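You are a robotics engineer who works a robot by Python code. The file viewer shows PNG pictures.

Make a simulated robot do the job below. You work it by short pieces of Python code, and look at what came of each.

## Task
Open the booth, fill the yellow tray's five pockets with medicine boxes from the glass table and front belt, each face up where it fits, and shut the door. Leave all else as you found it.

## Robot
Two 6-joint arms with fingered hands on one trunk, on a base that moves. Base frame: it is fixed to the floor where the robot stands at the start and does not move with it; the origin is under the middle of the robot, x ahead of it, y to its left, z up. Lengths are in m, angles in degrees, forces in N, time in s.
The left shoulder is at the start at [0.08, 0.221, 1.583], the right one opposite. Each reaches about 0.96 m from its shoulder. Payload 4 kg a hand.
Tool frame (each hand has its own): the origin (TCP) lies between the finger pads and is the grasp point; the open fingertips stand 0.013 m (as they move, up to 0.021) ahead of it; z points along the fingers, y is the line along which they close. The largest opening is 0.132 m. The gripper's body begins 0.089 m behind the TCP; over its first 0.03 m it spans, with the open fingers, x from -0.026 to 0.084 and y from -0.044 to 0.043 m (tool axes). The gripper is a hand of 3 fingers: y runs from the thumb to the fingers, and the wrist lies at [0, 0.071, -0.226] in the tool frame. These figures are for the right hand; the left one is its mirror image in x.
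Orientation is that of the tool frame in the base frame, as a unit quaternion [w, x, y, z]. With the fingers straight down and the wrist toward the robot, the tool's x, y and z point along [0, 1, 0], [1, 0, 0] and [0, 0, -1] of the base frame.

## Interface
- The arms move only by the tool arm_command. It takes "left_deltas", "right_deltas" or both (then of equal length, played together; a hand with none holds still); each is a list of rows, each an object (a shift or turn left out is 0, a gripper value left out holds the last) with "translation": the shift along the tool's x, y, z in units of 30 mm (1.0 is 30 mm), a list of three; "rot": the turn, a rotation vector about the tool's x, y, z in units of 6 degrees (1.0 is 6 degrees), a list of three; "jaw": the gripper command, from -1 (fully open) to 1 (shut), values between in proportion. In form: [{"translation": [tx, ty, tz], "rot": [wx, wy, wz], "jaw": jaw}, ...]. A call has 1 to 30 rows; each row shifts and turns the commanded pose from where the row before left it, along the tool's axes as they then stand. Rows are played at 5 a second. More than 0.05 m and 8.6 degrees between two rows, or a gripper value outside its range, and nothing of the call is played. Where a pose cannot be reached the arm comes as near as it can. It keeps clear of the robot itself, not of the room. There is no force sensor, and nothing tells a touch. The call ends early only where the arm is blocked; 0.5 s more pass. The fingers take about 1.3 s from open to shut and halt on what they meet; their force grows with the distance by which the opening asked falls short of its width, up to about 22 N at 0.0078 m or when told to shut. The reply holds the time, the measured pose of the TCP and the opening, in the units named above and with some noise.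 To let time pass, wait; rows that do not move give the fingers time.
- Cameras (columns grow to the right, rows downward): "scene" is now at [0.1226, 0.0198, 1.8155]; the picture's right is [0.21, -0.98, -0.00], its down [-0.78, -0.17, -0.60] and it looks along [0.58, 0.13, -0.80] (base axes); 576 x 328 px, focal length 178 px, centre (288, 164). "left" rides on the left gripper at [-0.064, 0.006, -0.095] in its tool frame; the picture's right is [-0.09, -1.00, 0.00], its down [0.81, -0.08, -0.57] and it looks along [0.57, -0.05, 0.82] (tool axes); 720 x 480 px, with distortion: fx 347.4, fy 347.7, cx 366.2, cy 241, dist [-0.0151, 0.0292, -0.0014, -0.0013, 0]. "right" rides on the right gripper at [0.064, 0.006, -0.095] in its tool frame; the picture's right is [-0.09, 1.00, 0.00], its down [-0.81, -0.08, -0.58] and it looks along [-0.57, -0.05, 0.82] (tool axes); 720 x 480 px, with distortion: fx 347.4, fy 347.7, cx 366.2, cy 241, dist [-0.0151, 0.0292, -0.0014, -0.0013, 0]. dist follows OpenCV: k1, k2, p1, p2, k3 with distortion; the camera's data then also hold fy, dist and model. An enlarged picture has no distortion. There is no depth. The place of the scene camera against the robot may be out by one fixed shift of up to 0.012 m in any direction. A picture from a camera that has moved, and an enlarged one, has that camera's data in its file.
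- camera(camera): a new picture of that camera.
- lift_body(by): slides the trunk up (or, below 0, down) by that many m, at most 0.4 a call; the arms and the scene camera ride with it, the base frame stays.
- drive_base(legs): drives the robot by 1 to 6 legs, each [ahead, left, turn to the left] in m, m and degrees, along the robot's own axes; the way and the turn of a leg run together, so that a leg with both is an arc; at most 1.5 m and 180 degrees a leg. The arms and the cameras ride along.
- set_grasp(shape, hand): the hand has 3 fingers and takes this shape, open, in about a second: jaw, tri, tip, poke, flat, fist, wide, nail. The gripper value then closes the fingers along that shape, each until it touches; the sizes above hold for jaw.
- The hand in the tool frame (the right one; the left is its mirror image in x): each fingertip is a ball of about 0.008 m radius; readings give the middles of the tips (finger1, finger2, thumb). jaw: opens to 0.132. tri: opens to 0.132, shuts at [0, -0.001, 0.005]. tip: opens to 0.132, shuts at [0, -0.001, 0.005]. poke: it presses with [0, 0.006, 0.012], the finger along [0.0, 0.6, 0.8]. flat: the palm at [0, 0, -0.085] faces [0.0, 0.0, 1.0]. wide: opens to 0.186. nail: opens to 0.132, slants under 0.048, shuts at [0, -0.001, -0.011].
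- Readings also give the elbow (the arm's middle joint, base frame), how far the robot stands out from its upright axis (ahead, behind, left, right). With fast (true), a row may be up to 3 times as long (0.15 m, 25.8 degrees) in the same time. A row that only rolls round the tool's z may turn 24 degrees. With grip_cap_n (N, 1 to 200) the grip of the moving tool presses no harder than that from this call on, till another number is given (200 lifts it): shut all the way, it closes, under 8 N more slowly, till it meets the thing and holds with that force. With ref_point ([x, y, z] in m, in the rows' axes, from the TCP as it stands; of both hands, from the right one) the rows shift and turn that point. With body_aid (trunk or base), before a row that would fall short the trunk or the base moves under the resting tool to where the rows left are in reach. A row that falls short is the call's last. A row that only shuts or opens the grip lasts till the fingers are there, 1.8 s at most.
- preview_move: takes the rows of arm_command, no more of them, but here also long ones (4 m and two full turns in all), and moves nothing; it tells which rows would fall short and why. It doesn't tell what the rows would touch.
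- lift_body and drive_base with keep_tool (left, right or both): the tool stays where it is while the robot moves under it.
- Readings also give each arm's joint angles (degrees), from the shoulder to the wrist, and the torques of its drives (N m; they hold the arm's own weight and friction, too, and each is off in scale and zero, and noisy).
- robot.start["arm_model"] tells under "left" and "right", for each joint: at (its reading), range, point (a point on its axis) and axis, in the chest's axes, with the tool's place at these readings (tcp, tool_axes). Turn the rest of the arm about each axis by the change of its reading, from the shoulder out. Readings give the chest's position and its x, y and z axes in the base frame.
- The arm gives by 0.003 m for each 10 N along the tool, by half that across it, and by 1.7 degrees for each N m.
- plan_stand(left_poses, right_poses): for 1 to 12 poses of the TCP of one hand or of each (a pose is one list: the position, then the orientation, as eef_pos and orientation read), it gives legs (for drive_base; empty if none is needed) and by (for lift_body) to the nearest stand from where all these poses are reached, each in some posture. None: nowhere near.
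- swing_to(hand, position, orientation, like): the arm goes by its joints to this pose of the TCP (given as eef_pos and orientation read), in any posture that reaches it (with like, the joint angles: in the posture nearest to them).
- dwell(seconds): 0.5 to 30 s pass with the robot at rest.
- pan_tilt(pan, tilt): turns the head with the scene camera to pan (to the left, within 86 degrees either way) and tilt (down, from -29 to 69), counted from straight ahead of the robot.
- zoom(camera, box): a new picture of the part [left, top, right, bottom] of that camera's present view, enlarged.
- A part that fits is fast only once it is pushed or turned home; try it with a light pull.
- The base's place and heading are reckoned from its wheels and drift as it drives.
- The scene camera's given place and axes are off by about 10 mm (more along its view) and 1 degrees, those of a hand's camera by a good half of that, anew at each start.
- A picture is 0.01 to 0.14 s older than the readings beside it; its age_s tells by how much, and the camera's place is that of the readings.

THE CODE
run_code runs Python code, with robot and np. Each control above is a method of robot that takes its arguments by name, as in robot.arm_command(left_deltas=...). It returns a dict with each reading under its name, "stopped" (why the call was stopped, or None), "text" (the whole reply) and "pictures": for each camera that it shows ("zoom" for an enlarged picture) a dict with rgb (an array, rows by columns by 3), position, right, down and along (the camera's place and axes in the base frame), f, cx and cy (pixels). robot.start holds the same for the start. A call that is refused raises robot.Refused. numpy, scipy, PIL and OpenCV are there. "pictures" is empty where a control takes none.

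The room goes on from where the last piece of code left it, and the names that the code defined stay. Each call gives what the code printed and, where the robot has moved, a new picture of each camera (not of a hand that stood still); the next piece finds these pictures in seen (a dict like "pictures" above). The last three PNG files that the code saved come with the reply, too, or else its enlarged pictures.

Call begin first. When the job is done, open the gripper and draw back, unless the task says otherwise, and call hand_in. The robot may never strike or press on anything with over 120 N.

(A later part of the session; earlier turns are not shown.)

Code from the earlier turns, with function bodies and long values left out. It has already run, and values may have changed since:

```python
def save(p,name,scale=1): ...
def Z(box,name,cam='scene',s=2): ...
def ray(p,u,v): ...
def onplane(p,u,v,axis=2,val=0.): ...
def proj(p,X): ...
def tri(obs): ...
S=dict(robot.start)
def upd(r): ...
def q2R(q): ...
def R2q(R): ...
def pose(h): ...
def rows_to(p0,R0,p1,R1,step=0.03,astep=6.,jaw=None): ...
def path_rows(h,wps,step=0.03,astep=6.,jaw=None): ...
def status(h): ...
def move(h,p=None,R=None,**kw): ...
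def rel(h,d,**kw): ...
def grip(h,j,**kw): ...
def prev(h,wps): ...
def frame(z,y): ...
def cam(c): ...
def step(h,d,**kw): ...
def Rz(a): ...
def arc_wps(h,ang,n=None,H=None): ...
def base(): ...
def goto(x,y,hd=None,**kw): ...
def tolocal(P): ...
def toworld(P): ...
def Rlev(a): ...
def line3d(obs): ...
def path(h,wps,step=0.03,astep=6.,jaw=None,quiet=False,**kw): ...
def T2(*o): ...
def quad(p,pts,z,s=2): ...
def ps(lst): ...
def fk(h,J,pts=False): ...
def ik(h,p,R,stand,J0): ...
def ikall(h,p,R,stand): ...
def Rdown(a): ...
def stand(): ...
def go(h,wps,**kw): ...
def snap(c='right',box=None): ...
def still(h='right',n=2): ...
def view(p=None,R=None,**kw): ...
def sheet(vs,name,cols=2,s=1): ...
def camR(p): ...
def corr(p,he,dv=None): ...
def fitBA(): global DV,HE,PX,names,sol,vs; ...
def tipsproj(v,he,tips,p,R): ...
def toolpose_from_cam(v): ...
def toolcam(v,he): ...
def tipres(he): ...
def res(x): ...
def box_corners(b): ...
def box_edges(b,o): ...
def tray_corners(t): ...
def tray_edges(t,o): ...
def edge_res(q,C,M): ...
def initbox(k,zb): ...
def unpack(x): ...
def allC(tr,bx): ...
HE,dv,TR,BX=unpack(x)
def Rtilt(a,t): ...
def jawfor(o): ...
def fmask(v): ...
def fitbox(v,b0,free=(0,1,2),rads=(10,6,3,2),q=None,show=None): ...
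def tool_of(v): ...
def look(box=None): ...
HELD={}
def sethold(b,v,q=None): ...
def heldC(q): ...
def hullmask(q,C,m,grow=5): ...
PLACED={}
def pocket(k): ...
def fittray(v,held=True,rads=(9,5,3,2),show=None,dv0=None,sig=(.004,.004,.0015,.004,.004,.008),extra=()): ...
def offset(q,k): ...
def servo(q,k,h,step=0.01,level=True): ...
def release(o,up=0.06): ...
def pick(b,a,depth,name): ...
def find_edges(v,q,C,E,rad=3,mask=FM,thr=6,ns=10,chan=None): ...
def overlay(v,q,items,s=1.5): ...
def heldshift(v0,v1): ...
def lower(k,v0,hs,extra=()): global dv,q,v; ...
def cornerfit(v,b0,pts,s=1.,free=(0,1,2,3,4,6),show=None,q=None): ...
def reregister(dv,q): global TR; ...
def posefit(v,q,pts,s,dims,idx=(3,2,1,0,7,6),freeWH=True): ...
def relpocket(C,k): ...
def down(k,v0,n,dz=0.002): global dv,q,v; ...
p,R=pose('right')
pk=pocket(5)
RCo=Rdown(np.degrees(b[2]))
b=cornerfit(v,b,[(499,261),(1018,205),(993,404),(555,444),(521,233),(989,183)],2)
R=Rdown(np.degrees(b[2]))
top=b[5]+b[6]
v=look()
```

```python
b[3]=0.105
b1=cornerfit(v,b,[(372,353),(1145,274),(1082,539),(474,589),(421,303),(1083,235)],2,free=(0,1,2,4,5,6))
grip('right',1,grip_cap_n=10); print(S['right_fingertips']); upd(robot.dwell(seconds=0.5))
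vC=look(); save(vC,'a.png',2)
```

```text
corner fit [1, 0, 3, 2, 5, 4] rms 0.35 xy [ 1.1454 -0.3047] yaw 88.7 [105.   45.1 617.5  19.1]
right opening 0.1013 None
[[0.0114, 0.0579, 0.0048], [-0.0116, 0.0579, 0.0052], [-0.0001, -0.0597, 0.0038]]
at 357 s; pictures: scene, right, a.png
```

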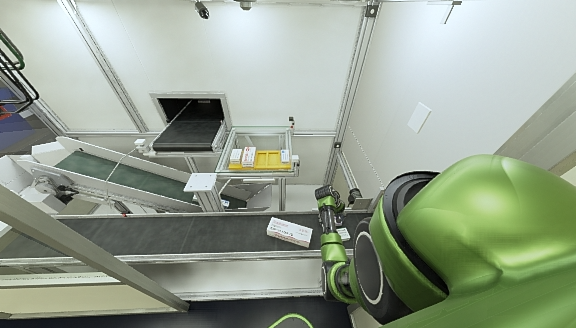

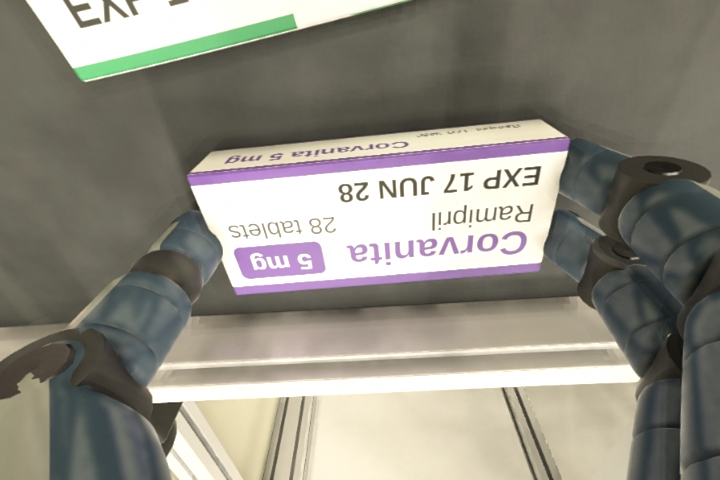

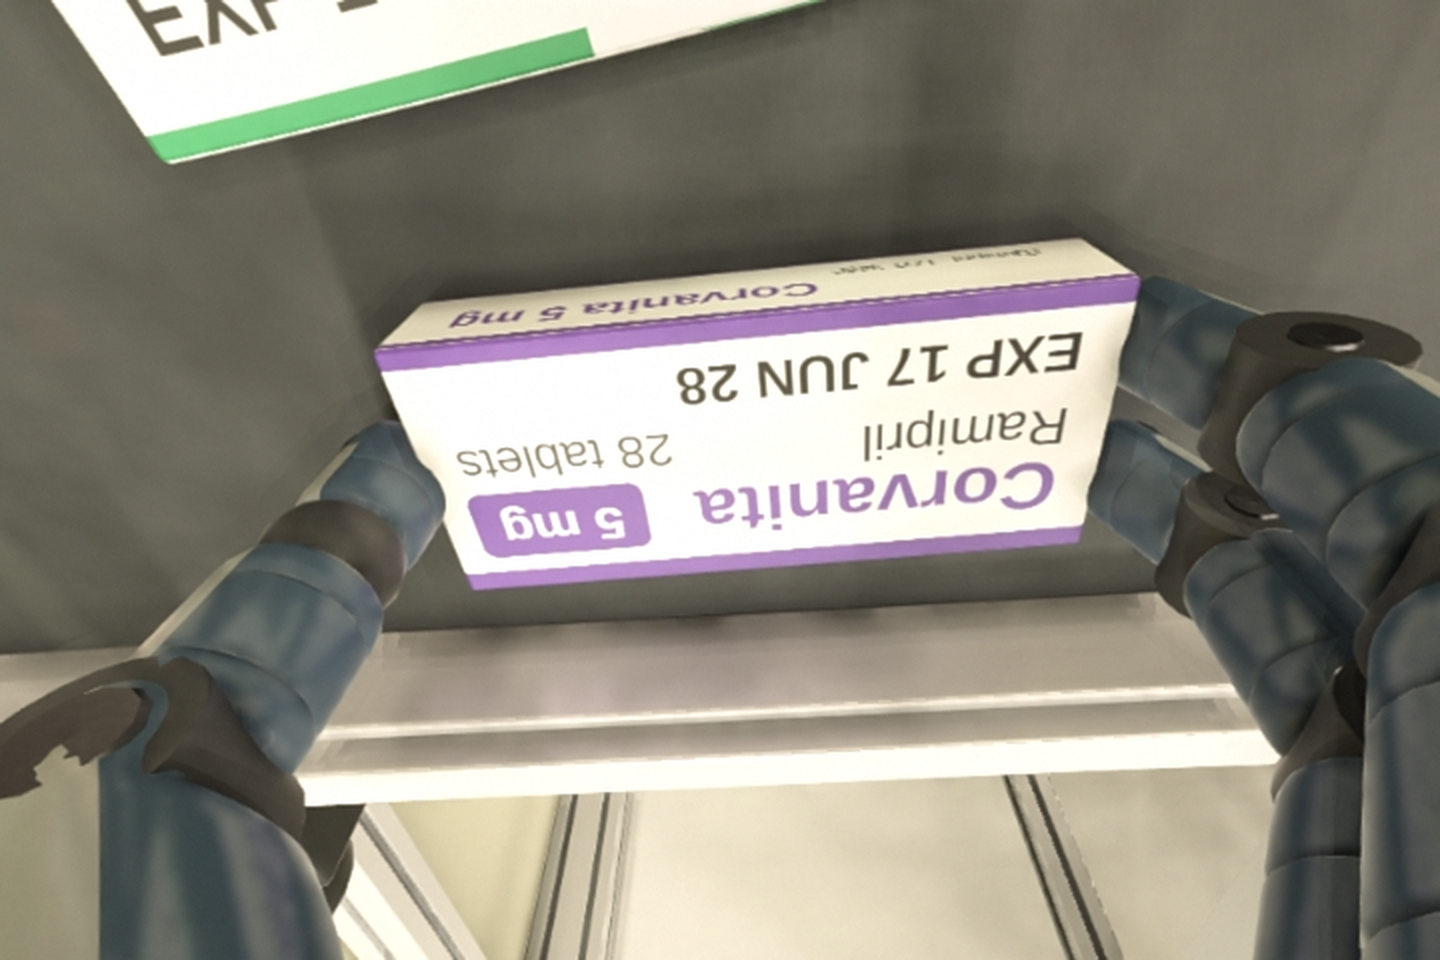

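```python
sethold(b1,v)
grip('right',1,grip_cap_n=6)
p,R=pose('right'); path('right',[(p+[0,0,0.03],None)],step=0.008,quiet=True)
v=look(); heldshift(vC,v); vC=v; save(v,'b.png',1.5); print(S['right_opening'])
pk=pocket(3); AT=180+np.degrees(TR[2])
ok=go('right',[([1.14,-0.28,0.74],Rdown(100)),([1.16,-0.18,0.85],Rdown(125)),([1.22,-0.05,0.94],Rdown(150)),([1.36,0.03,0.94],Rdown(168)),([pk[0],pk[1]-0.004,0.915],Rdown(AT))],step=0.022,astep=5)
v=look(); heldshift(vC,v); q,dv=fittray(v,show='a.png',rads=(7,4,3,2)); offset(q,3);
```

```text
right opening 0.099 None
held shift px med [-0.31 -0.19] p80 0.49
0.0997
right t 367.4 p [1.4395 0.0562 0.9141] z [ 0.001 -0.001 -1.   ] y [-0.998  0.064 -0.001] open 0.0997 J [4.9, 59.9, 0.0, 44.6, -16.3, -67.6, -155.1] elb [1.0456, -0.0578, 1.094] stop None
  err [-0.0001  0.0035 -0.0009] 0.29
held shift px med [-0.51  0.28] p80 0.62
tray fit n 112 med 0.46 dv mm [ 1.8  0.2 -0.6] deg [-0.04 -0.    0.02]
box bottom - pocket rim centre mm [ 2.1 -2.5 51.5] dyaw -0.41 lean [-0.27 -0.27]
at 368 s; pictures: scene, right, b.png, a.png
```

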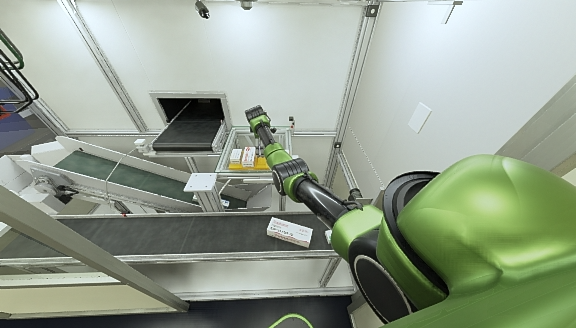

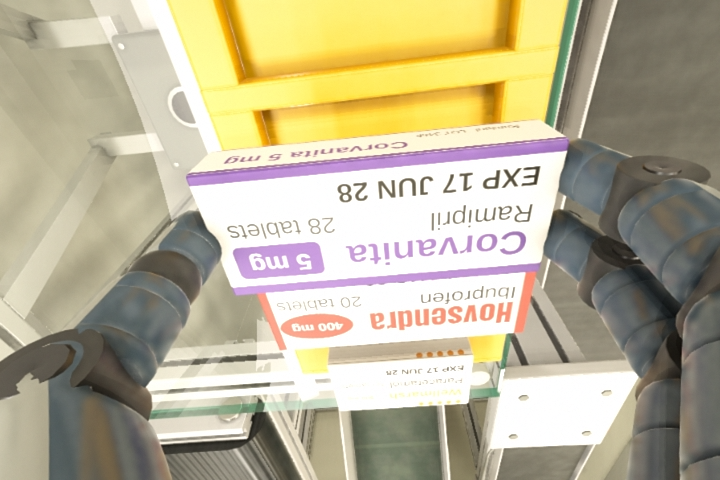

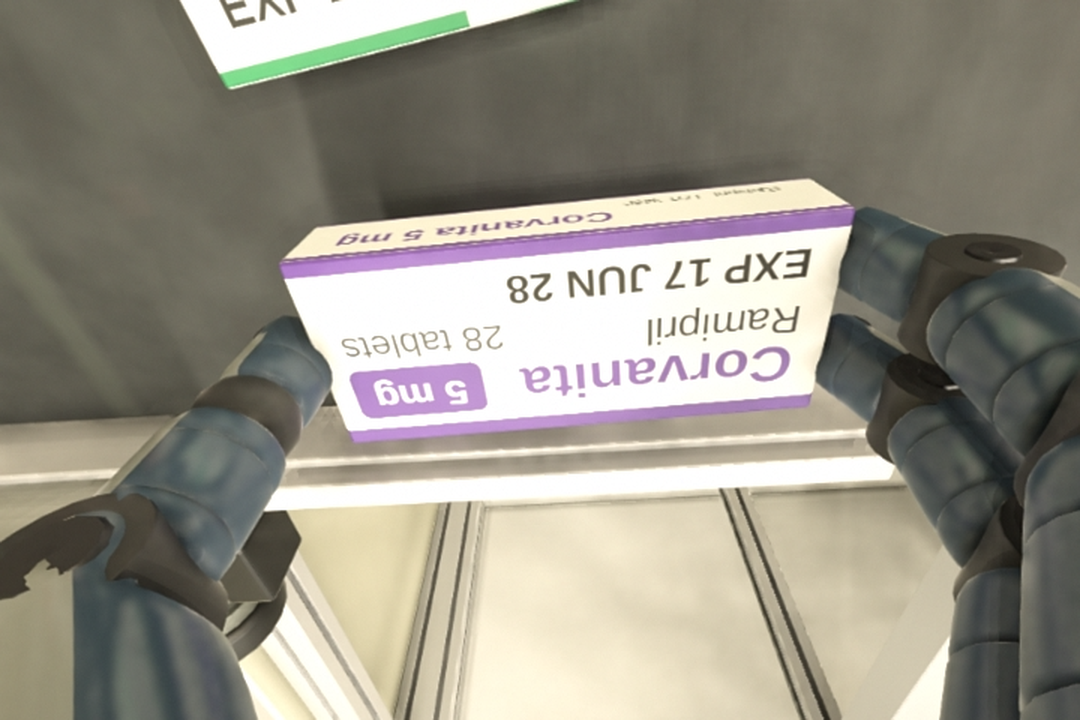

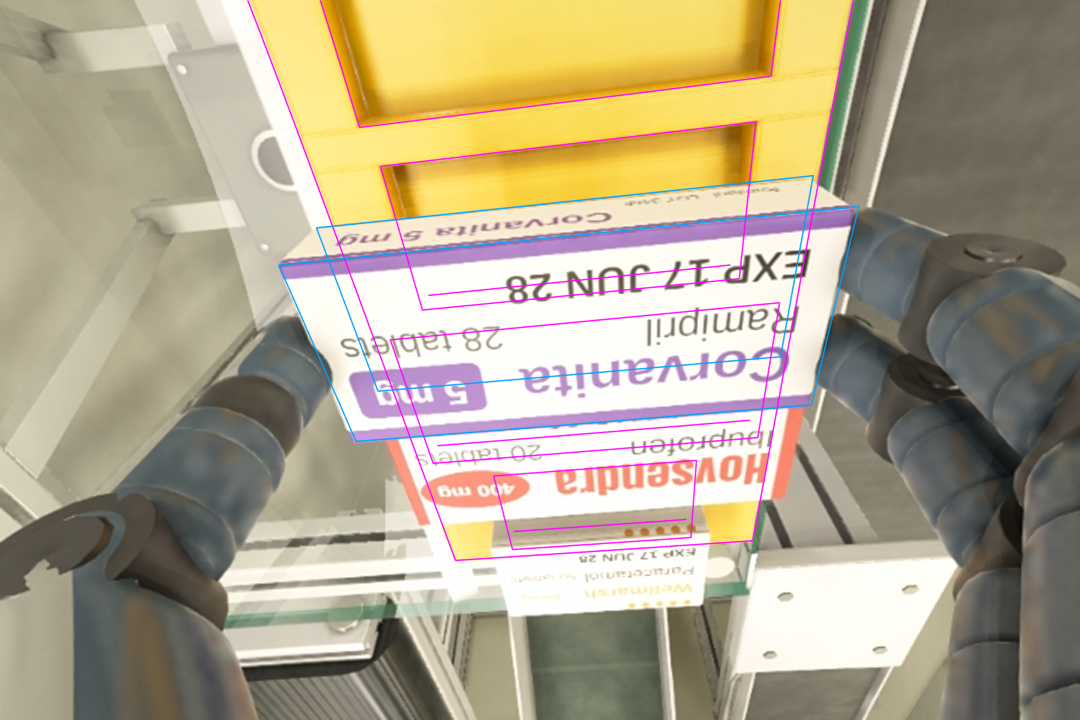

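```python
C=posefit(v,q,[(280,264),(853,208),(807,407),(353,442),(316,229),(809,181)],1.5,np.array([0.1043,0.045,0.019]),idx=(1,0,3,2,5,4)) 
print(proj(q,heldC(q))*1.5, proj(q,C)*1.5)
```

```text
rms 0.23 rot deg [ 1.5 -0.8 -0.5] W,H [44.8 18.5]
[[858.0841 205.6813]
 [278.0776 264.5451]
 [355.3855 440.73  ]
 [810.7279 404.2586]
 [812.5725 174.9072]
 [315.7796 227.2332]
 [377.2623 390.4976]
 [779.8705 356.0117]] [[852.5714 208.3648]
 [279.3484 263.1408]
 [353.184  441.9531]
 [807.0932 406.4915]
 [808.6678 180.5204]
 [315.7964 229.0048]
 [374.7072 394.0624]
 [776.8936 360.9221]]
at 368 s; pictures: none, as the robot has not moved
```

```python
HELD['C']=(C-q['position'])@camR(q)
servo(q,3,0.012,step=0.008,level=False)
v=look(); heldshift(vC,v); q,dv=fittray(v,dv0=dv,rads=(6,3,2)); servo(q,3,0.003,step=0.003,level=False)
v=look(); heldshift(vC,v); q,dv=fittray(v,dv0=dv,rads=(6,3,2),show='a.png'); offset(q,3); relpocket(heldC(q),3); print(S['right_joint torques'])
```

```text
box bottom - pocket rim centre mm [ 2.5 -2.  52.2] dyaw -0.93 lean [-0.78 -1.49]
right t 369.7 p [1.4365 0.0564 0.8733] z [ 0.     0.003 -1.   ] y [-0.999  0.045  0.   ] open 0.0997 J [5.1, 57.6, 0.0, 42.2, -15.8, -62.8, -154.7] elb [1.0413, -0.0627, 1.0793] stop None
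  err [-0.002  -0.0004 -0.0004] 0.37
held shift px med [-0.52  0.28] p80 0.63
tray fit n 111 med 0.52 dv mm [ 1.1 -0.2 -0.6] deg [-0.08 -0.    0.08]
box bottom - pocket rim centre mm [-0.5 -1.9 10.7] dyaw 0.14 lean [-0.54 -1.74]
right t 371.3 p [1.4363 0.0574 0.8656] z [ 0.     0.003 -1.   ] y [-0.999  0.045  0.   ] open 0.0997 J [4.9, 57.7, 0.0, 40.7, -16.1, -61.5, -154.1] elb [1.0427, -0.0602, 1.0779] stop None
  err [-0.0023  0.0006  0.0009] 0.23
held shift px med [-0.51  0.28] p80 0.63
tray fit n 105 med 0.54 dv mm [ 1.  -0.1 -0.1] deg [ 0.02 -0.02  0.03]
box bottom - pocket rim centre mm [-0.3  0.5  2.8] dyaw 0.12 lean [-0.42 -1.86]
bottom corners in pocket frame mm [[-52.4, -22.0, 1.8], [51.9, -21.8, 2.3], [51.8, 23.0, 3.8], [-52.5, 22.8, 3.2]] half size [54.9 24.6]
[0.29, 22.86, -0.66, 8.58, -0.18, 0.49, -0.01]
at 372 s; pictures: scene, right, a.png
```

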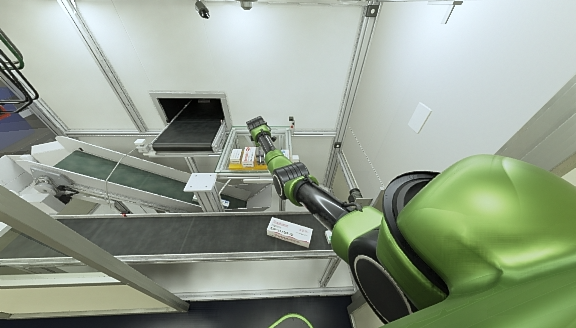

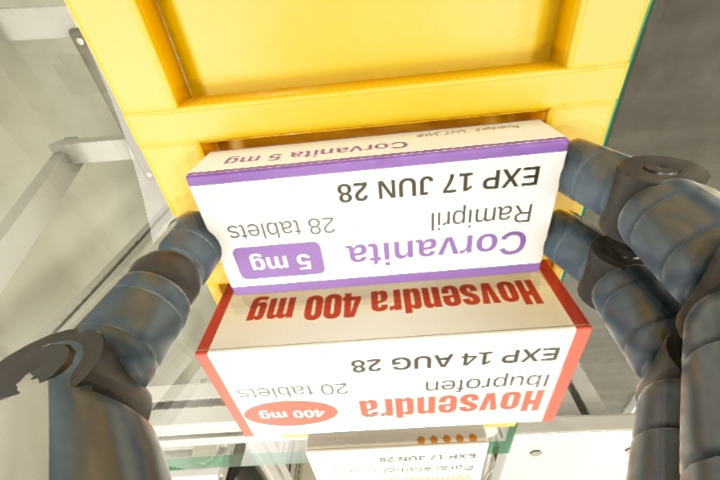

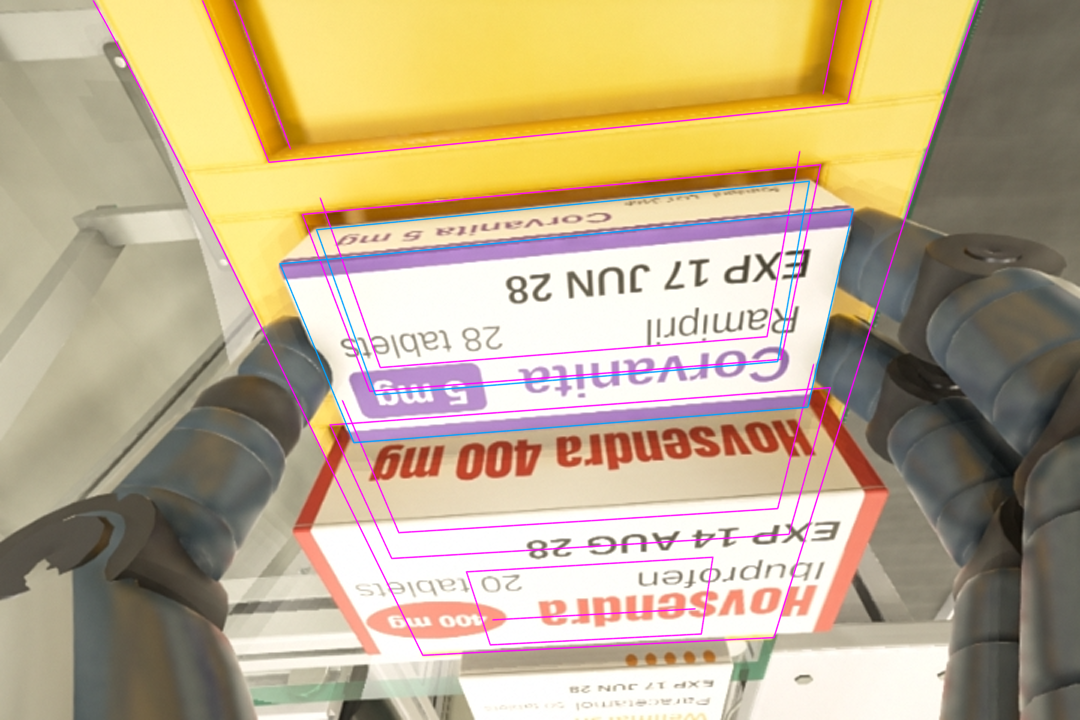

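```python
step('right',[0,-0.001,0]); v=look()
down(3,v,5); relpocket(heldC(q),3)
z=snap('right',[170,90,590,320]); save(z,'a.png',2)
```

```text
held shift px med [-0. -0.] p80 0.06
tray fit n 103 med 0.51 dv mm [0.5 0.  0.4] deg [-0.   -0.03  0.  ]
box bottom - pocket rim centre mm [-0.7 -0.4  1. ] dyaw 0.1 lean [-0.58 -1.85]
[0.35, 23.03, -0.68, 8.6, -0.17, 0.48, -0.01]
held shift px med [-0.  0.] p80 0.1
tray fit n 81 med 0.36 dv mm [ 0.9  0.7 -0.3] deg [-0.02 -0.06 -0.03]
box bottom - pocket rim centre mm [-0.8 -0.2 -0.6] dyaw 0.14 lean [-0.54 -1.83]
[0.32, 23.04, -0.61, 8.48, -0.17, 0.49, -0.01]
held shift px med [ 0. -0.] p80 0.05
tray fit n 82 med 0.33 dv mm [ 1.8  1.1 -0.8] deg [-0.03 -0.1   0.05]
box bottom - pocket rim centre mm [-0.9 -0.1 -2.6] dyaw 0.11 lean [-0.65 -1.71]
[0.25, 23.06, -0.54, 8.69, -0.17, 0.47, -0.01]
held shift px med [-0.01  0.03] p80 0.05
tray fit n 77 med 0.33 dv mm [ 1.3  2.3 -1.6] deg [-0.05 -0.13  0.09]
box bottom - pocket rim centre mm [-1.   2.2 -3.6] dyaw 0.17 lean [-0.48 -1.84]
[0.03, 22.09, -0.73, 7.46, -0.03, 0.37, -0.02]
held shift px med [0.29 0.15] p80 0.38
tray fit n 78 med 0.4 dv mm [ 0.5  2.9 -1.2] deg [-0.06 -0.15  0.05]
box bottom - pocket rim centre mm [-0.9  2.2 -3.8] dyaw 0.23 lean [-0.46 -1.63]
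[-0.13, 20.06, -0.6, 7.25, -0.17, 0.37, 0.04]
contact/limit
bottom corners in pocket frame mm [[-53.1, -20.5, -4.8], [51.2, -20.1, -4.1], [51.0, 24.7, -2.9], [-53.3, 24.3, -3.5]] half size [54.9 24.6]
at 378 s; pictures: scene, right, a.png
```

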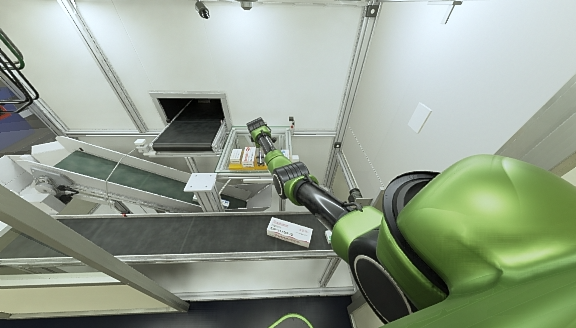

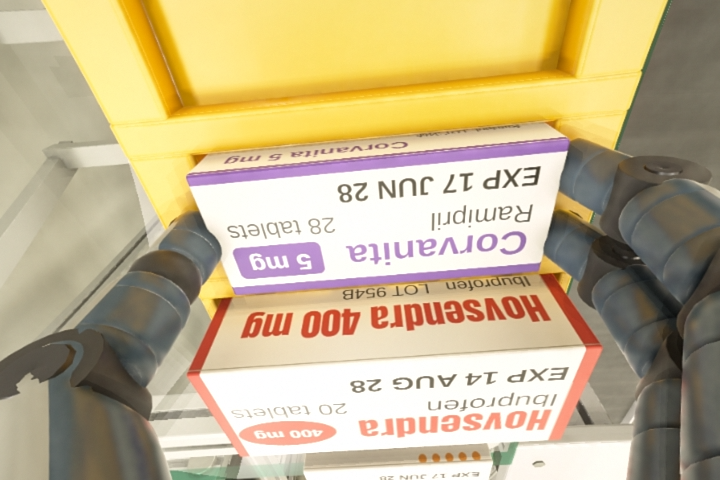

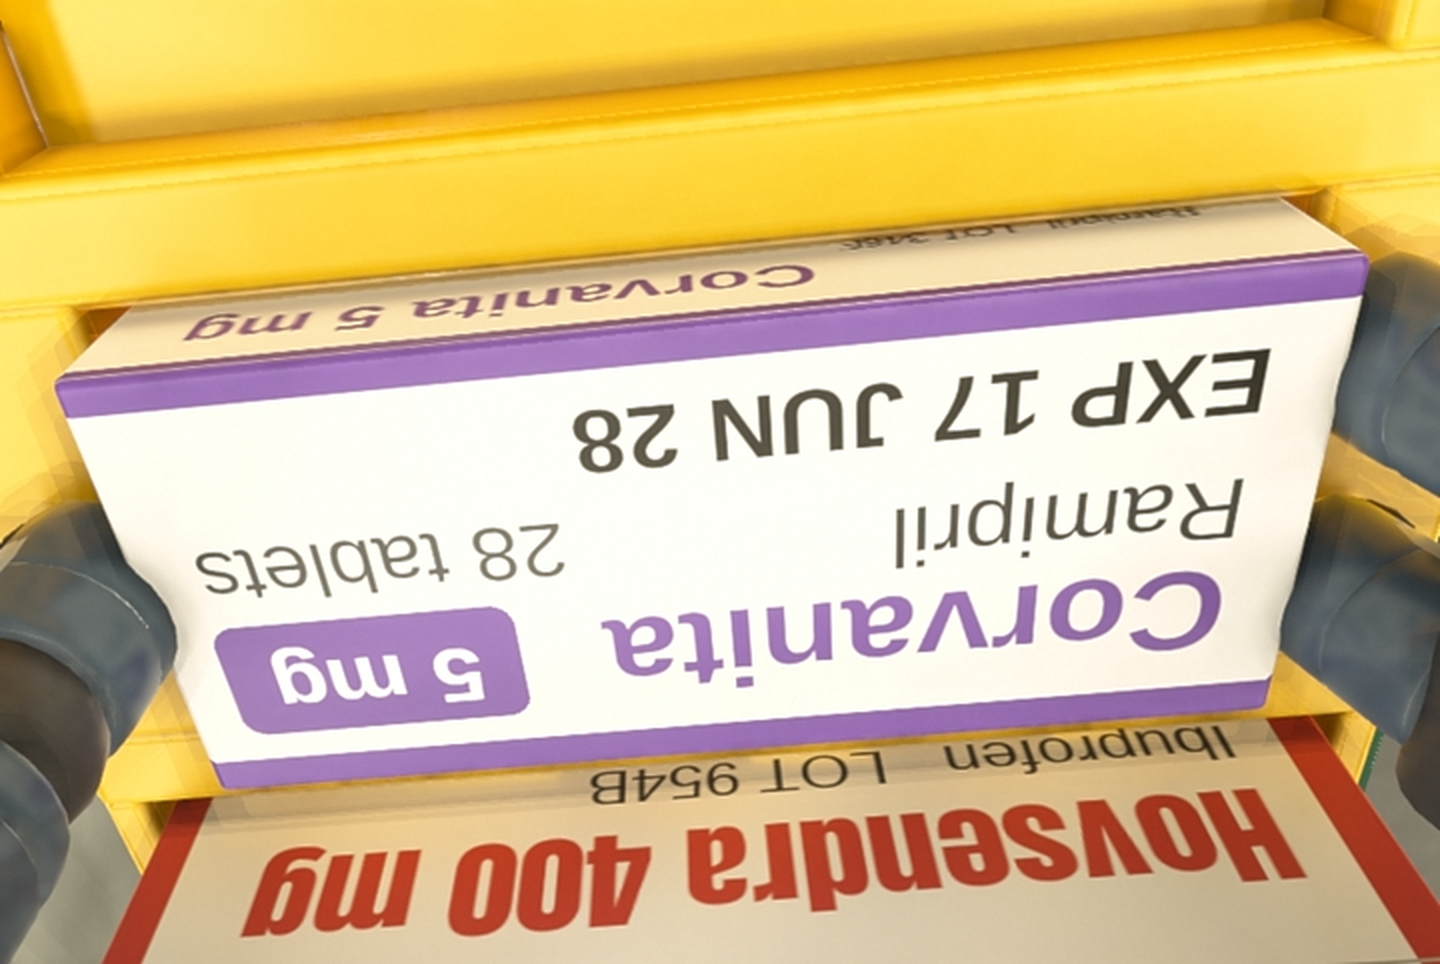

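```python
step('right',[0,0,0.0025]); upd(robot.dwell(seconds=0.5)); print(S['right_joint torques'])
grip('right',jawfor(0.118)); v=look(); save(v,'a.png',1.5)
p,R=pose('right'); path('right',[(p+[0,-0.003,0.07],None)],step=0.012)
pk=pocket(3); PLACED['C']=np.array([pk[0],pk[1],TR[2],0.105,0.045,0.835,0.019])
go('right',[([1.35,0.0,0.945],Rdown(150))],jaw=-1)
v=look(); z=snap('right',[130,60,520,420]); save(z,'b.png',1.5)
```

```text
[0.32, 22.4, -0.68, 8.52, -0.22, 0.58, 0.02]
right opening 0.1178 None
right t 382.6 p [1.4367 0.052  0.9283] z [ 0.003  0.003 -1.   ] y [-0.999  0.045 -0.003] open 0.1178 J [5.2, 59.4, 0.0, 48.0, -15.0, -70.0, -157.1] elb [1.0463, -0.0622, 1.0931] stop None
  err [-0.0004 -0.001   0.    ] 0.18
right t 384.1 p [1.3481 0.0019 0.9455] z [ 0.002  0.004 -1.   ] y [-0.866  0.5   -0.   ] open 0.1312 J [4.5, 45.7, 0.0, 78.3, -29.7, -94.9, -139.8] elb [0.9984, -0.0736, 1.0137] stop None
  err [-0.0019  0.0019  0.0005] 0.26
at 385 s; pictures: scene, right, a.png, b.png
```

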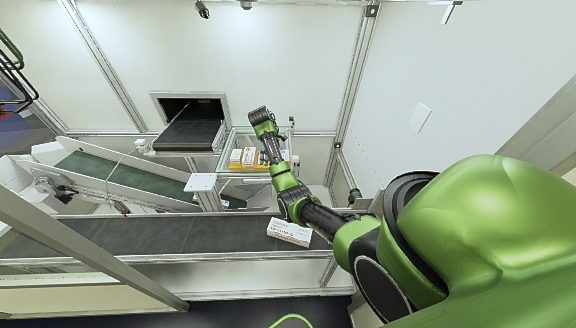

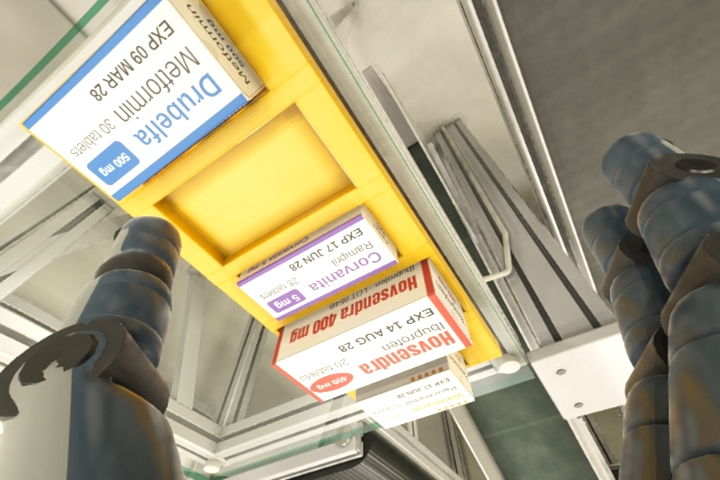

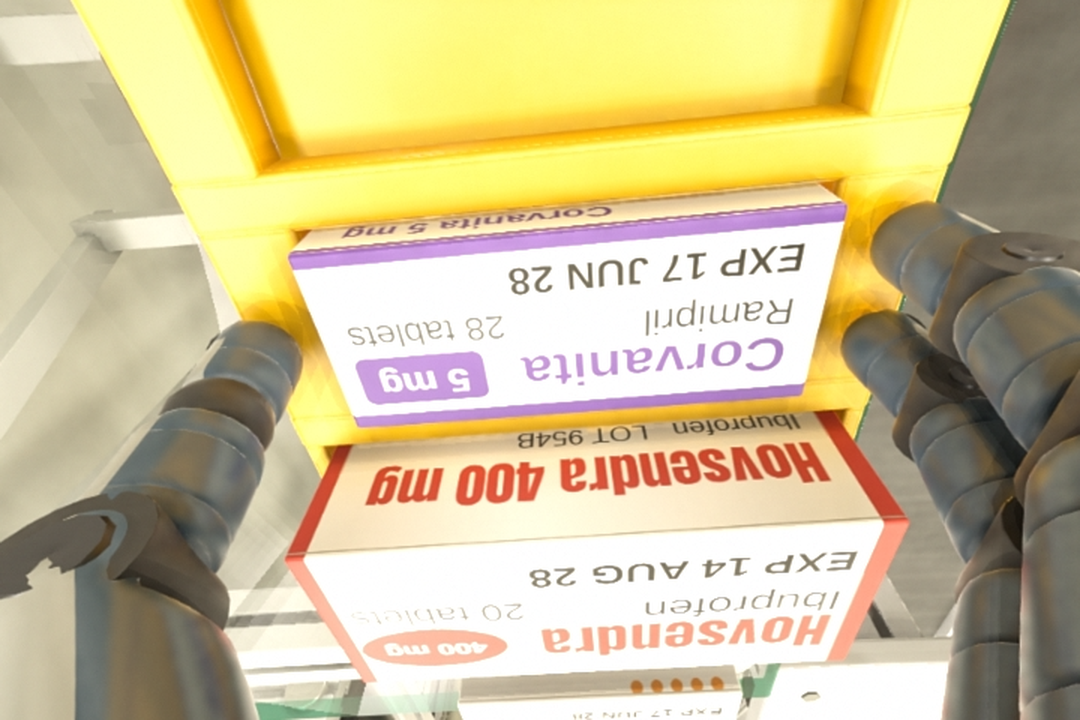

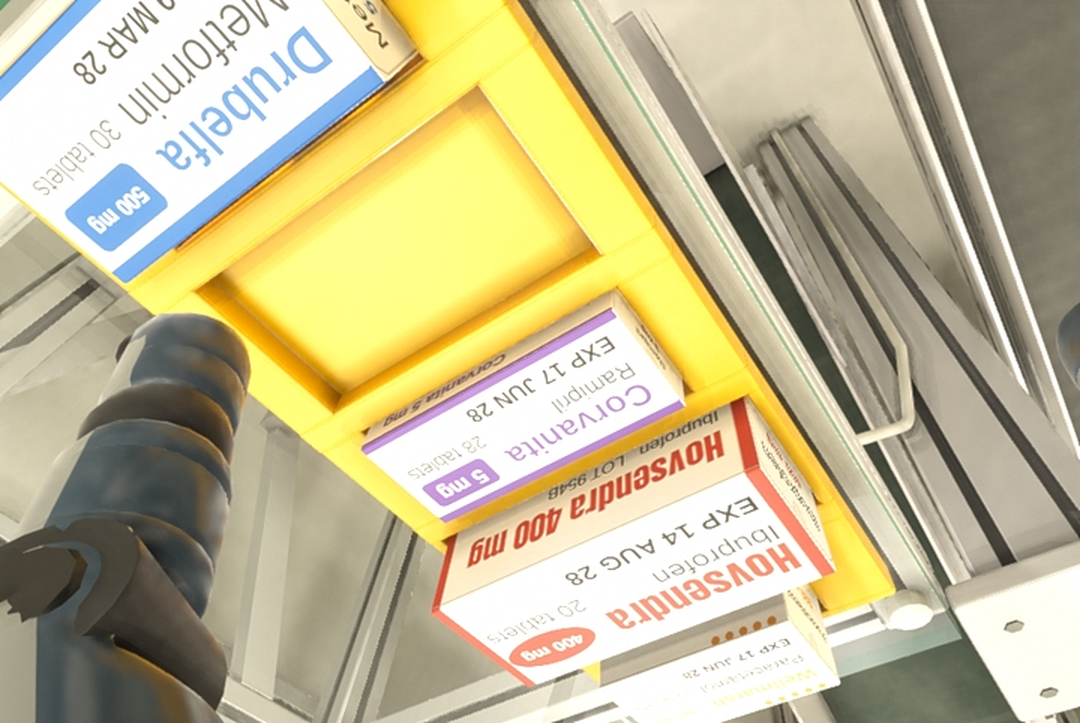

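```python
b=BX['G']; RG=Rdown(np.degrees(b[2]))
go('right',[([1.22,-0.08,0.93],Rdown(140)),([1.12,-0.24,0.81],Rdown(115)),([b[0]-0.005,b[1],0.695],RG)],step=0.025)
v=look(); b=fitbox(v,b,free=(0,1,2),rads=(6,3,2),show='a.png'); save(v,'b.png',2)
```

```text
right t 390.0 p [ 1.0573 -0.3119  0.6957] z [-0.004 -0.    -1.   ] y [-0.078  0.997  0.   ] open 0.1312 J [36.3, -6.5, 0.0, 111.2, -38.3, -91.5, -111.5] elb [0.7186, -0.1729, 0.8718] stop None
  err [-0.0006  0.0008  0.0007] 0.27
fit n 89 med 0.22 xy [ 1.0621 -0.3133] yaw 94.8 [109.8  53.8 617.8  26.3]
at 391 s; pictures: scene, right, a.png, b.png
```

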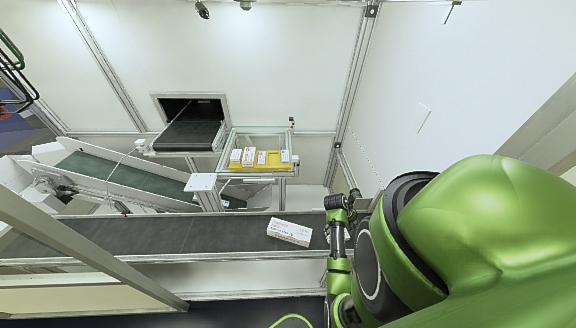

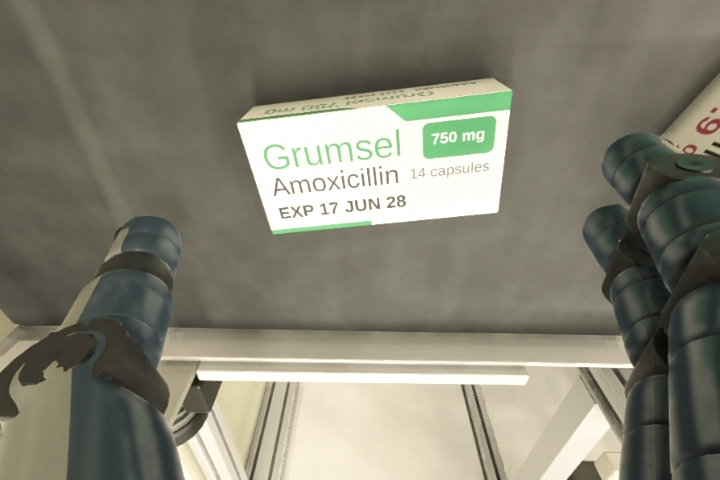

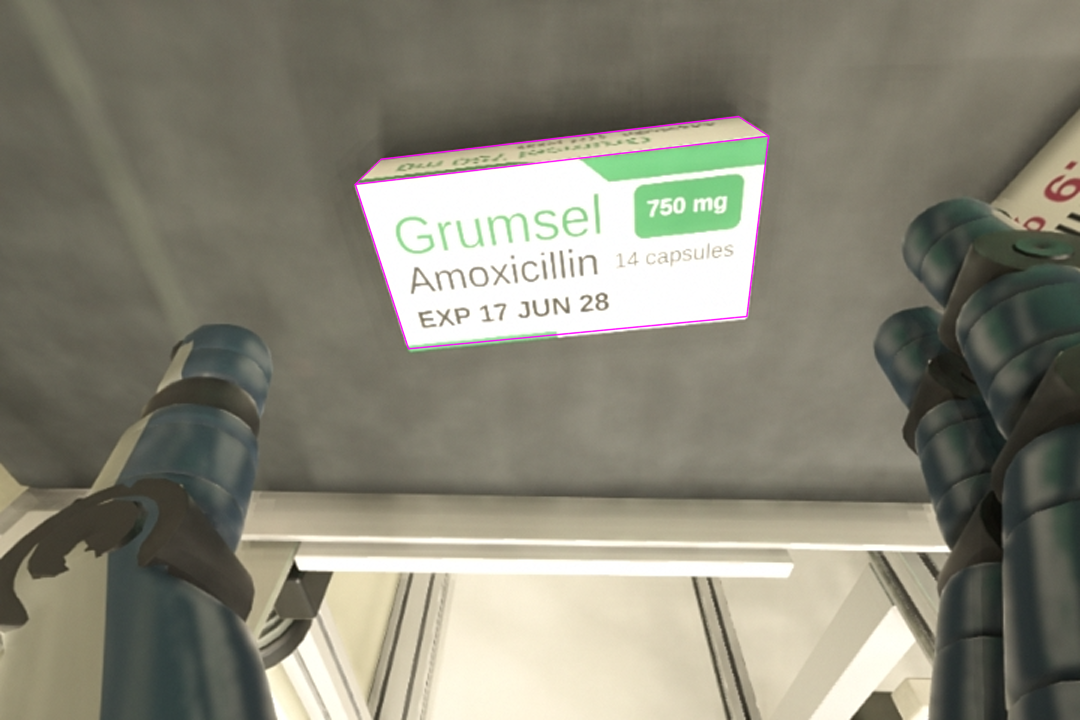

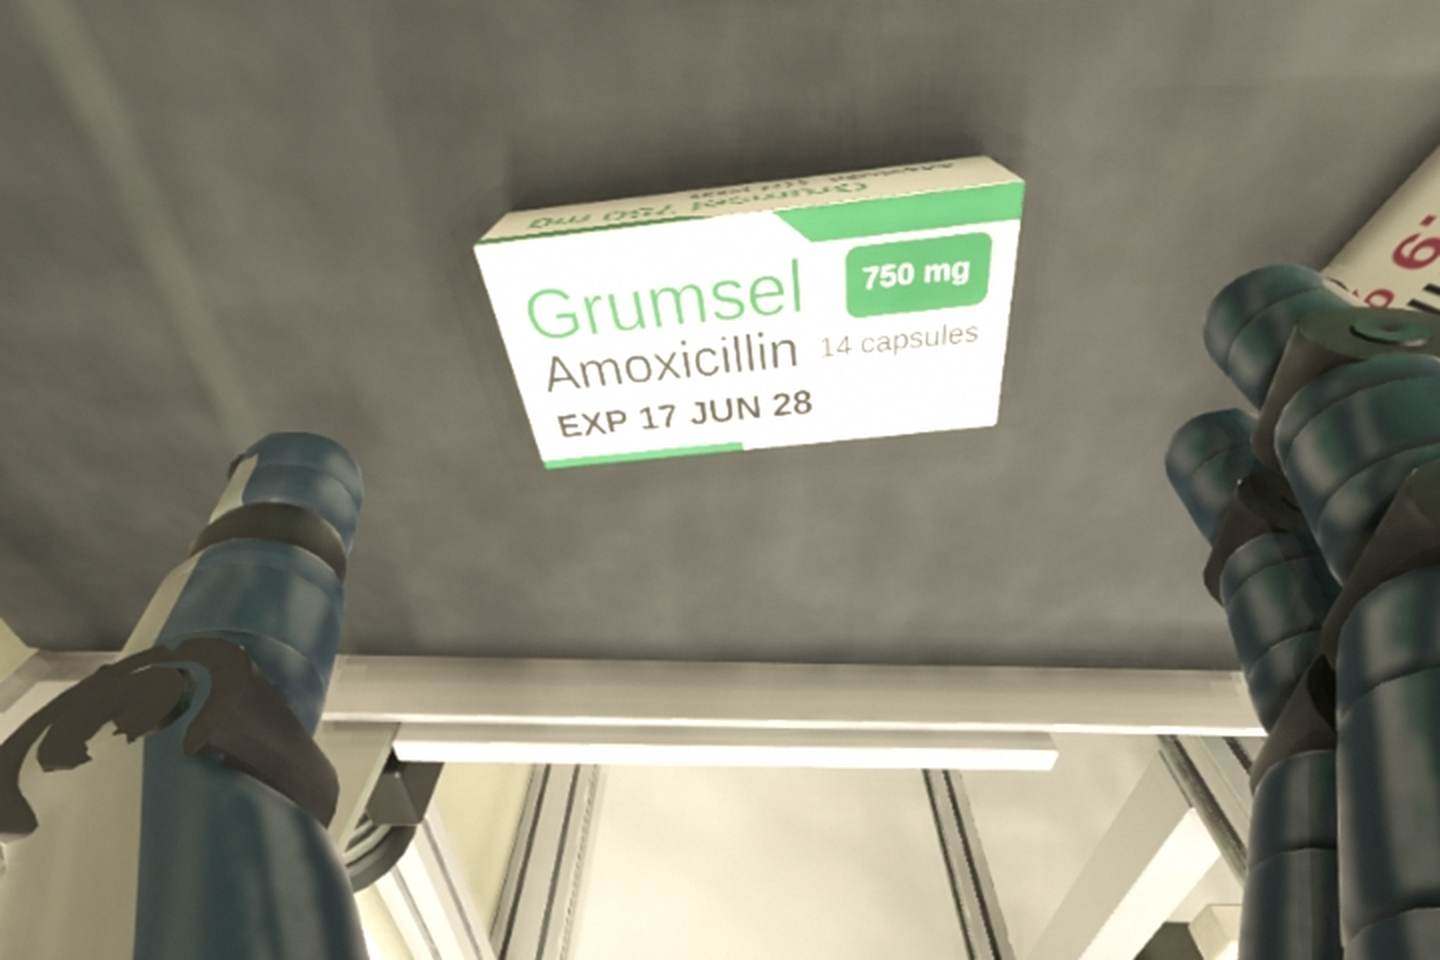

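```python
b=cornerfit(v,b,[(473,245),(1026,181),(996,425),(546,469),(510,212),(986,155)],2)
R=Rdown(np.degrees(b[2])); top=b[5]+b[6]
path('right',[([b[0],b[1],top+0.02],R)],step=0.01,quiet=True)
v=look(); print(tool_of(v)[0])
path('right',[([b[0],b[1],top-0.008+0.005],R)],step=0.006)
v=look(); print(tool_of(v)[0]); bb=fitbox(v,b,free=(0,1,2,5),rads=(6,3,2))
grip('right',1,grip_cap_n=6); upd(robot.dwell(seconds=0.8)); print(S['right_fingertips'],S['right_opening'])
p,R=pose('right'); path('right',[(p+[0,0,0.03],None)],step=0.008,quiet=True)
vG=look(); save(vG,'a.png',2); print(S['right_opening'])
```

```text
corner fit [1, 0, 3, 2, 5, 4] rms 0.31 xy [ 1.0625 -0.313 ] yaw 94.8 [109.7  54.7 617.8  26.6]
[ 1.0617 -0.3122  0.6633]
right t 393.7 p [ 1.0633 -0.3144  0.6404] z [ 0.    -0.004 -1.   ] y [-0.076  0.997 -0.004] open 0.1312 J [36.3, -6.4, 0.0, 101.9, -38.6, -84.0, -105.6] elb [0.7196, -0.1738, 0.8693] stop None
  err [ 0.0008 -0.0014 -0.001 ] 0.48
[ 1.0632 -0.3132  0.6408]
fit n 97 med 0.16 xy [ 1.062 -0.313] yaw 94.9 [109.7  54.7 616.8  26.6]
right opening 0.1061 None
[[0.0116, 0.0622, 0.0061], [-0.0117, 0.0626, 0.0046], [-0.0001, -0.0608, 0.0043]] 0.1061
0.1061
at 399 s; pictures: scene, right, a.png
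```

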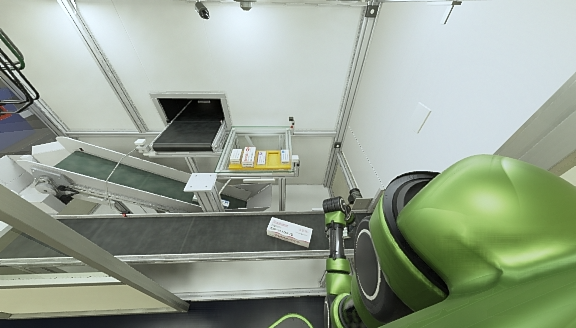

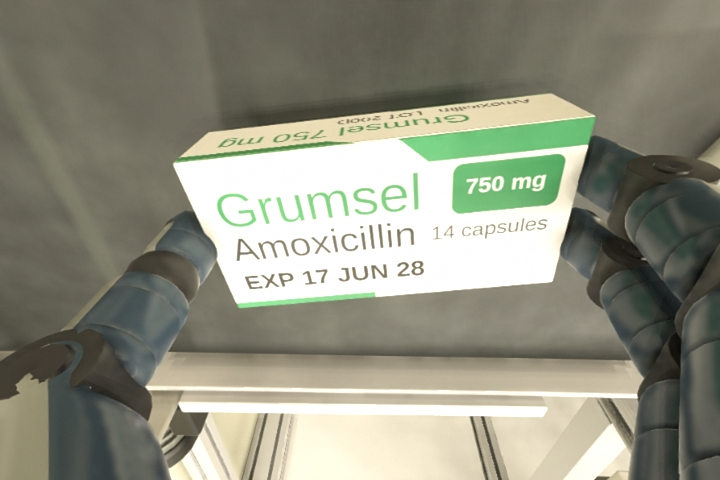

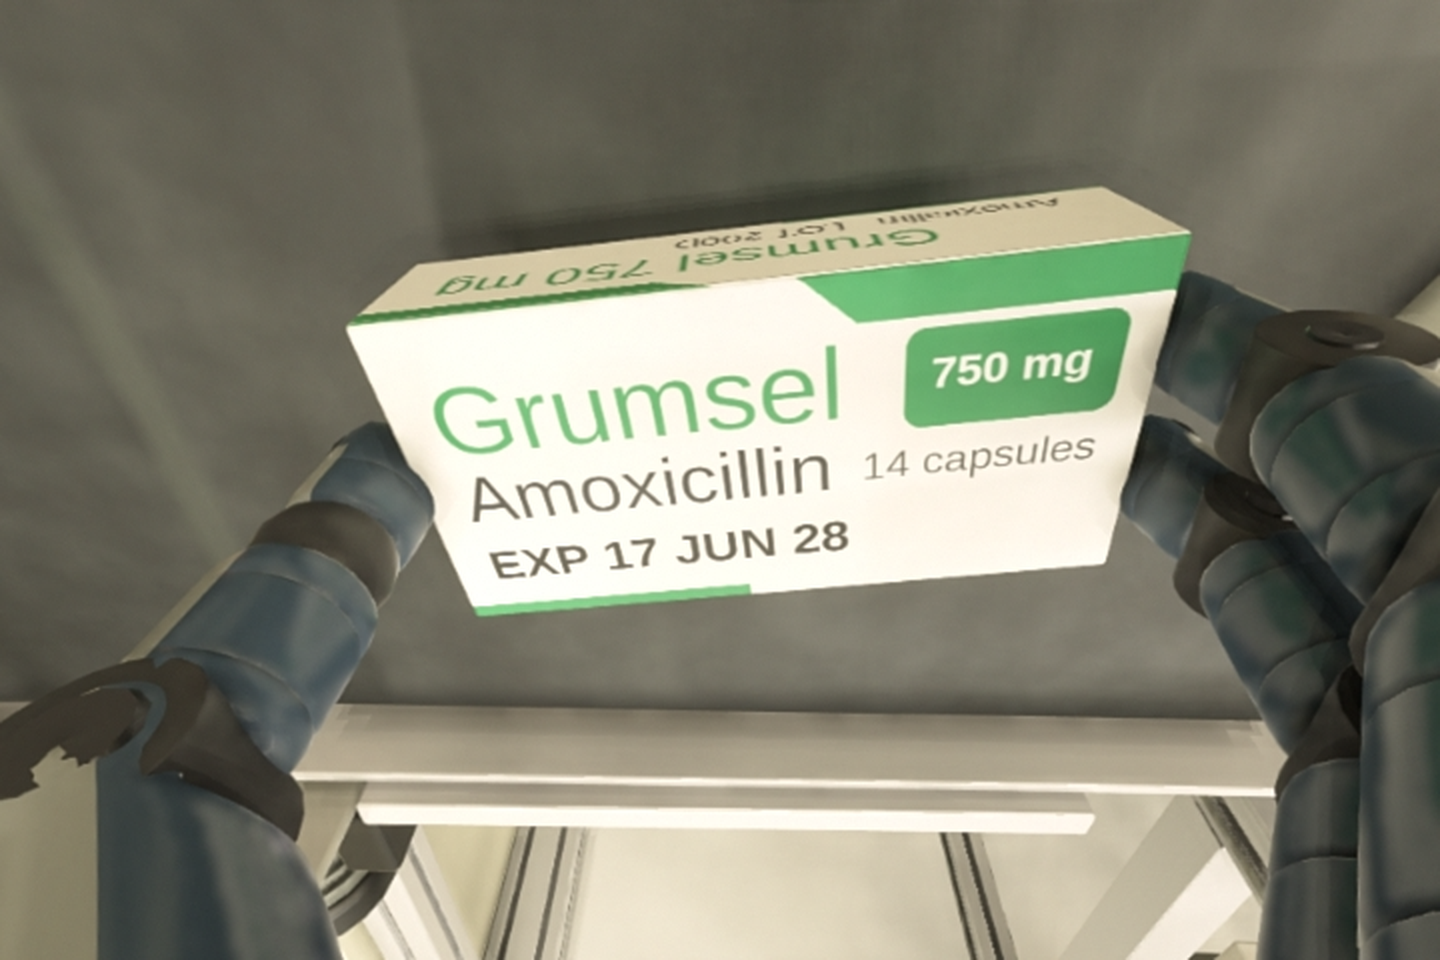

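```python
b=bb.copy(); b[3]=0.1092; b[5]+=0.03
b=cornerfit(vG,b,[(346,326),(1191,231),(1105,563),(478,617),(417,264),(1102,186)],2,free=(0,1,2,4,5,6)); sethold(b,vG)
pk=pocket(4); AT=180+np.degrees(TR[2])
ok=go('right',[([1.08,-0.29,0.74],Rdown(100)),([1.16,-0.18,0.86],Rdown(125)),([1.22,-0.06,0.945],Rdown(150)),([1.35,-0.01,0.945],Rdown(168)),([pk[0],pk[1],0.92],Rdown(AT))],step=0.022,astep=5)
v=look(); heldshift(vG,v); q,dv=fittray(v,show='a.png',rads=(7,4,3,2)); offset(q,4);
```

```text
corner fit [1, 0, 3, 2, 5, 4] rms 0.55 xy [ 1.0617 -0.3145] yaw 94.9 [109.2  55.1 647.   25.6]
right t 406.4 p [ 1.4356 -0.0051  0.9187] z [-0.003  0.003 -1.   ] y [-0.998  0.058  0.003] open 0.1049 J [9.8, 54.7, 0.0, 55.6, -12.1, -72.2, -161.7] elb [1.0378, -0.0884, 1.0621] stop None
  err [-0.0001  0.0035 -0.0013] 0.24
held shift px med [-0.76  0.24] p80 1.13
tray fit n 64 med 0.34 dv mm [ 1.2 -1.5  0. ] deg [-0.18 -0.   -0.02]
box bottom - pocket rim centre mm [ 0.1  2.1 51.4] dyaw 0.41 lean [ 0.21 -0.11]
at 407 s; pictures: scene, right, a.png
```

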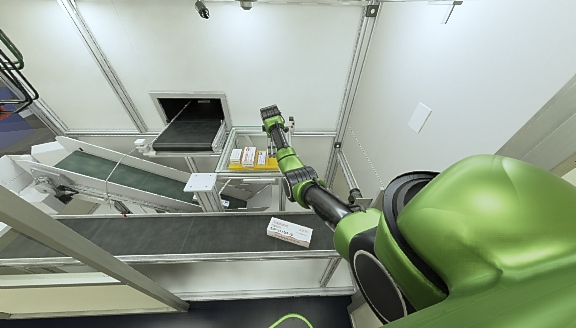

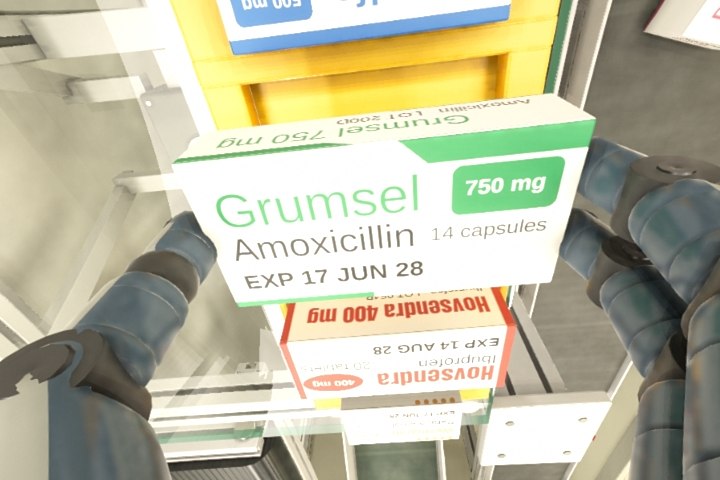

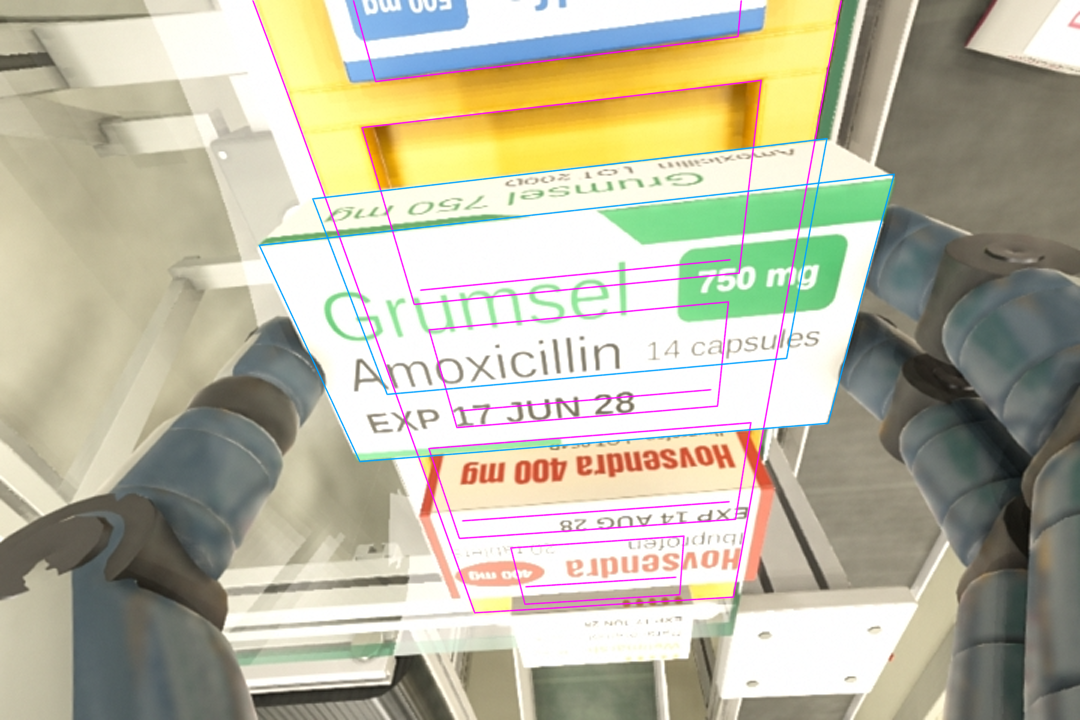

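```python
servo(q,4,0.012,step=0.008)
v=look(); heldshift(vG,v); q,dv=fittray(v,dv0=dv,rads=(6,3,2)); servo(q,4,0.003,step=0.003,level=False)
v=look(); heldshift(vG,v); q,dv=fittray(v,dv0=dv,rads=(6,3,2),show='a.png'); offset(q,4); relpocket(heldC(q),4); print(S['right_joint torques'])
```

```text
box bottom - pocket rim centre mm [ 0.1  2.1 51.4] dyaw 0.41 lean [ 0.21 -0.11]
right t 409.2 p [ 1.4346 -0.0082  0.8803] z [ 0.     0.003 -1.   ] y [-0.998  0.059  0.   ] open 0.1049 J [10.0, 52.7, 0.0, 53.1, -12.3, -67.5, -160.8] elb [1.0342, -0.0937, 1.0525] stop None
  err [-0.002  -0.0004  0.0011] 0.45
held shift px med [-0.77  0.28] p80 1.12
tray fit n 83 med 0.1 dv mm [ 0.3 -0.9 -2.2] deg [-0.22  0.01  0.09]
box bottom - pocket rim centre mm [ 0.2 -0.2 12.7] dyaw 0.47 lean [0.23 0.  ]
right t 410.8 p [ 1.4363 -0.0075  0.8716] z [-0.001  0.004 -1.   ] y [-0.998  0.069  0.002] open 0.1049 J [10.0, 52.6, 0.0, 51.9, -12.8, -66.5, -160.0] elb [1.0338, -0.0924, 1.0508] stop None
  err [-0.0004  0.0003  0.0015] 0.25
held shift px med [-0.77  0.25] p80 1.13
tray fit n 73 med 0.32 dv mm [ 0.8 -0.9 -1.6] deg [ 0.51  0.02 -0.37]
box bottom - pocket rim centre mm [-0.6  0.7  3.1] dyaw -0.5 lean [ 0.26 -0.78]
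bottom corners in pocket frame mm [[-55.5, -26.4, 3.0], [53.7, -27.4, 2.4], [54.2, 27.8, 3.1], [-55.0, 28.7, 3.7]] half size [57.6 29.7]
[0.16, 22.23, -0.62, 8.47, -0.15, 0.49, -0.02]
at 411 s; pictures: scene, right, a.png
```

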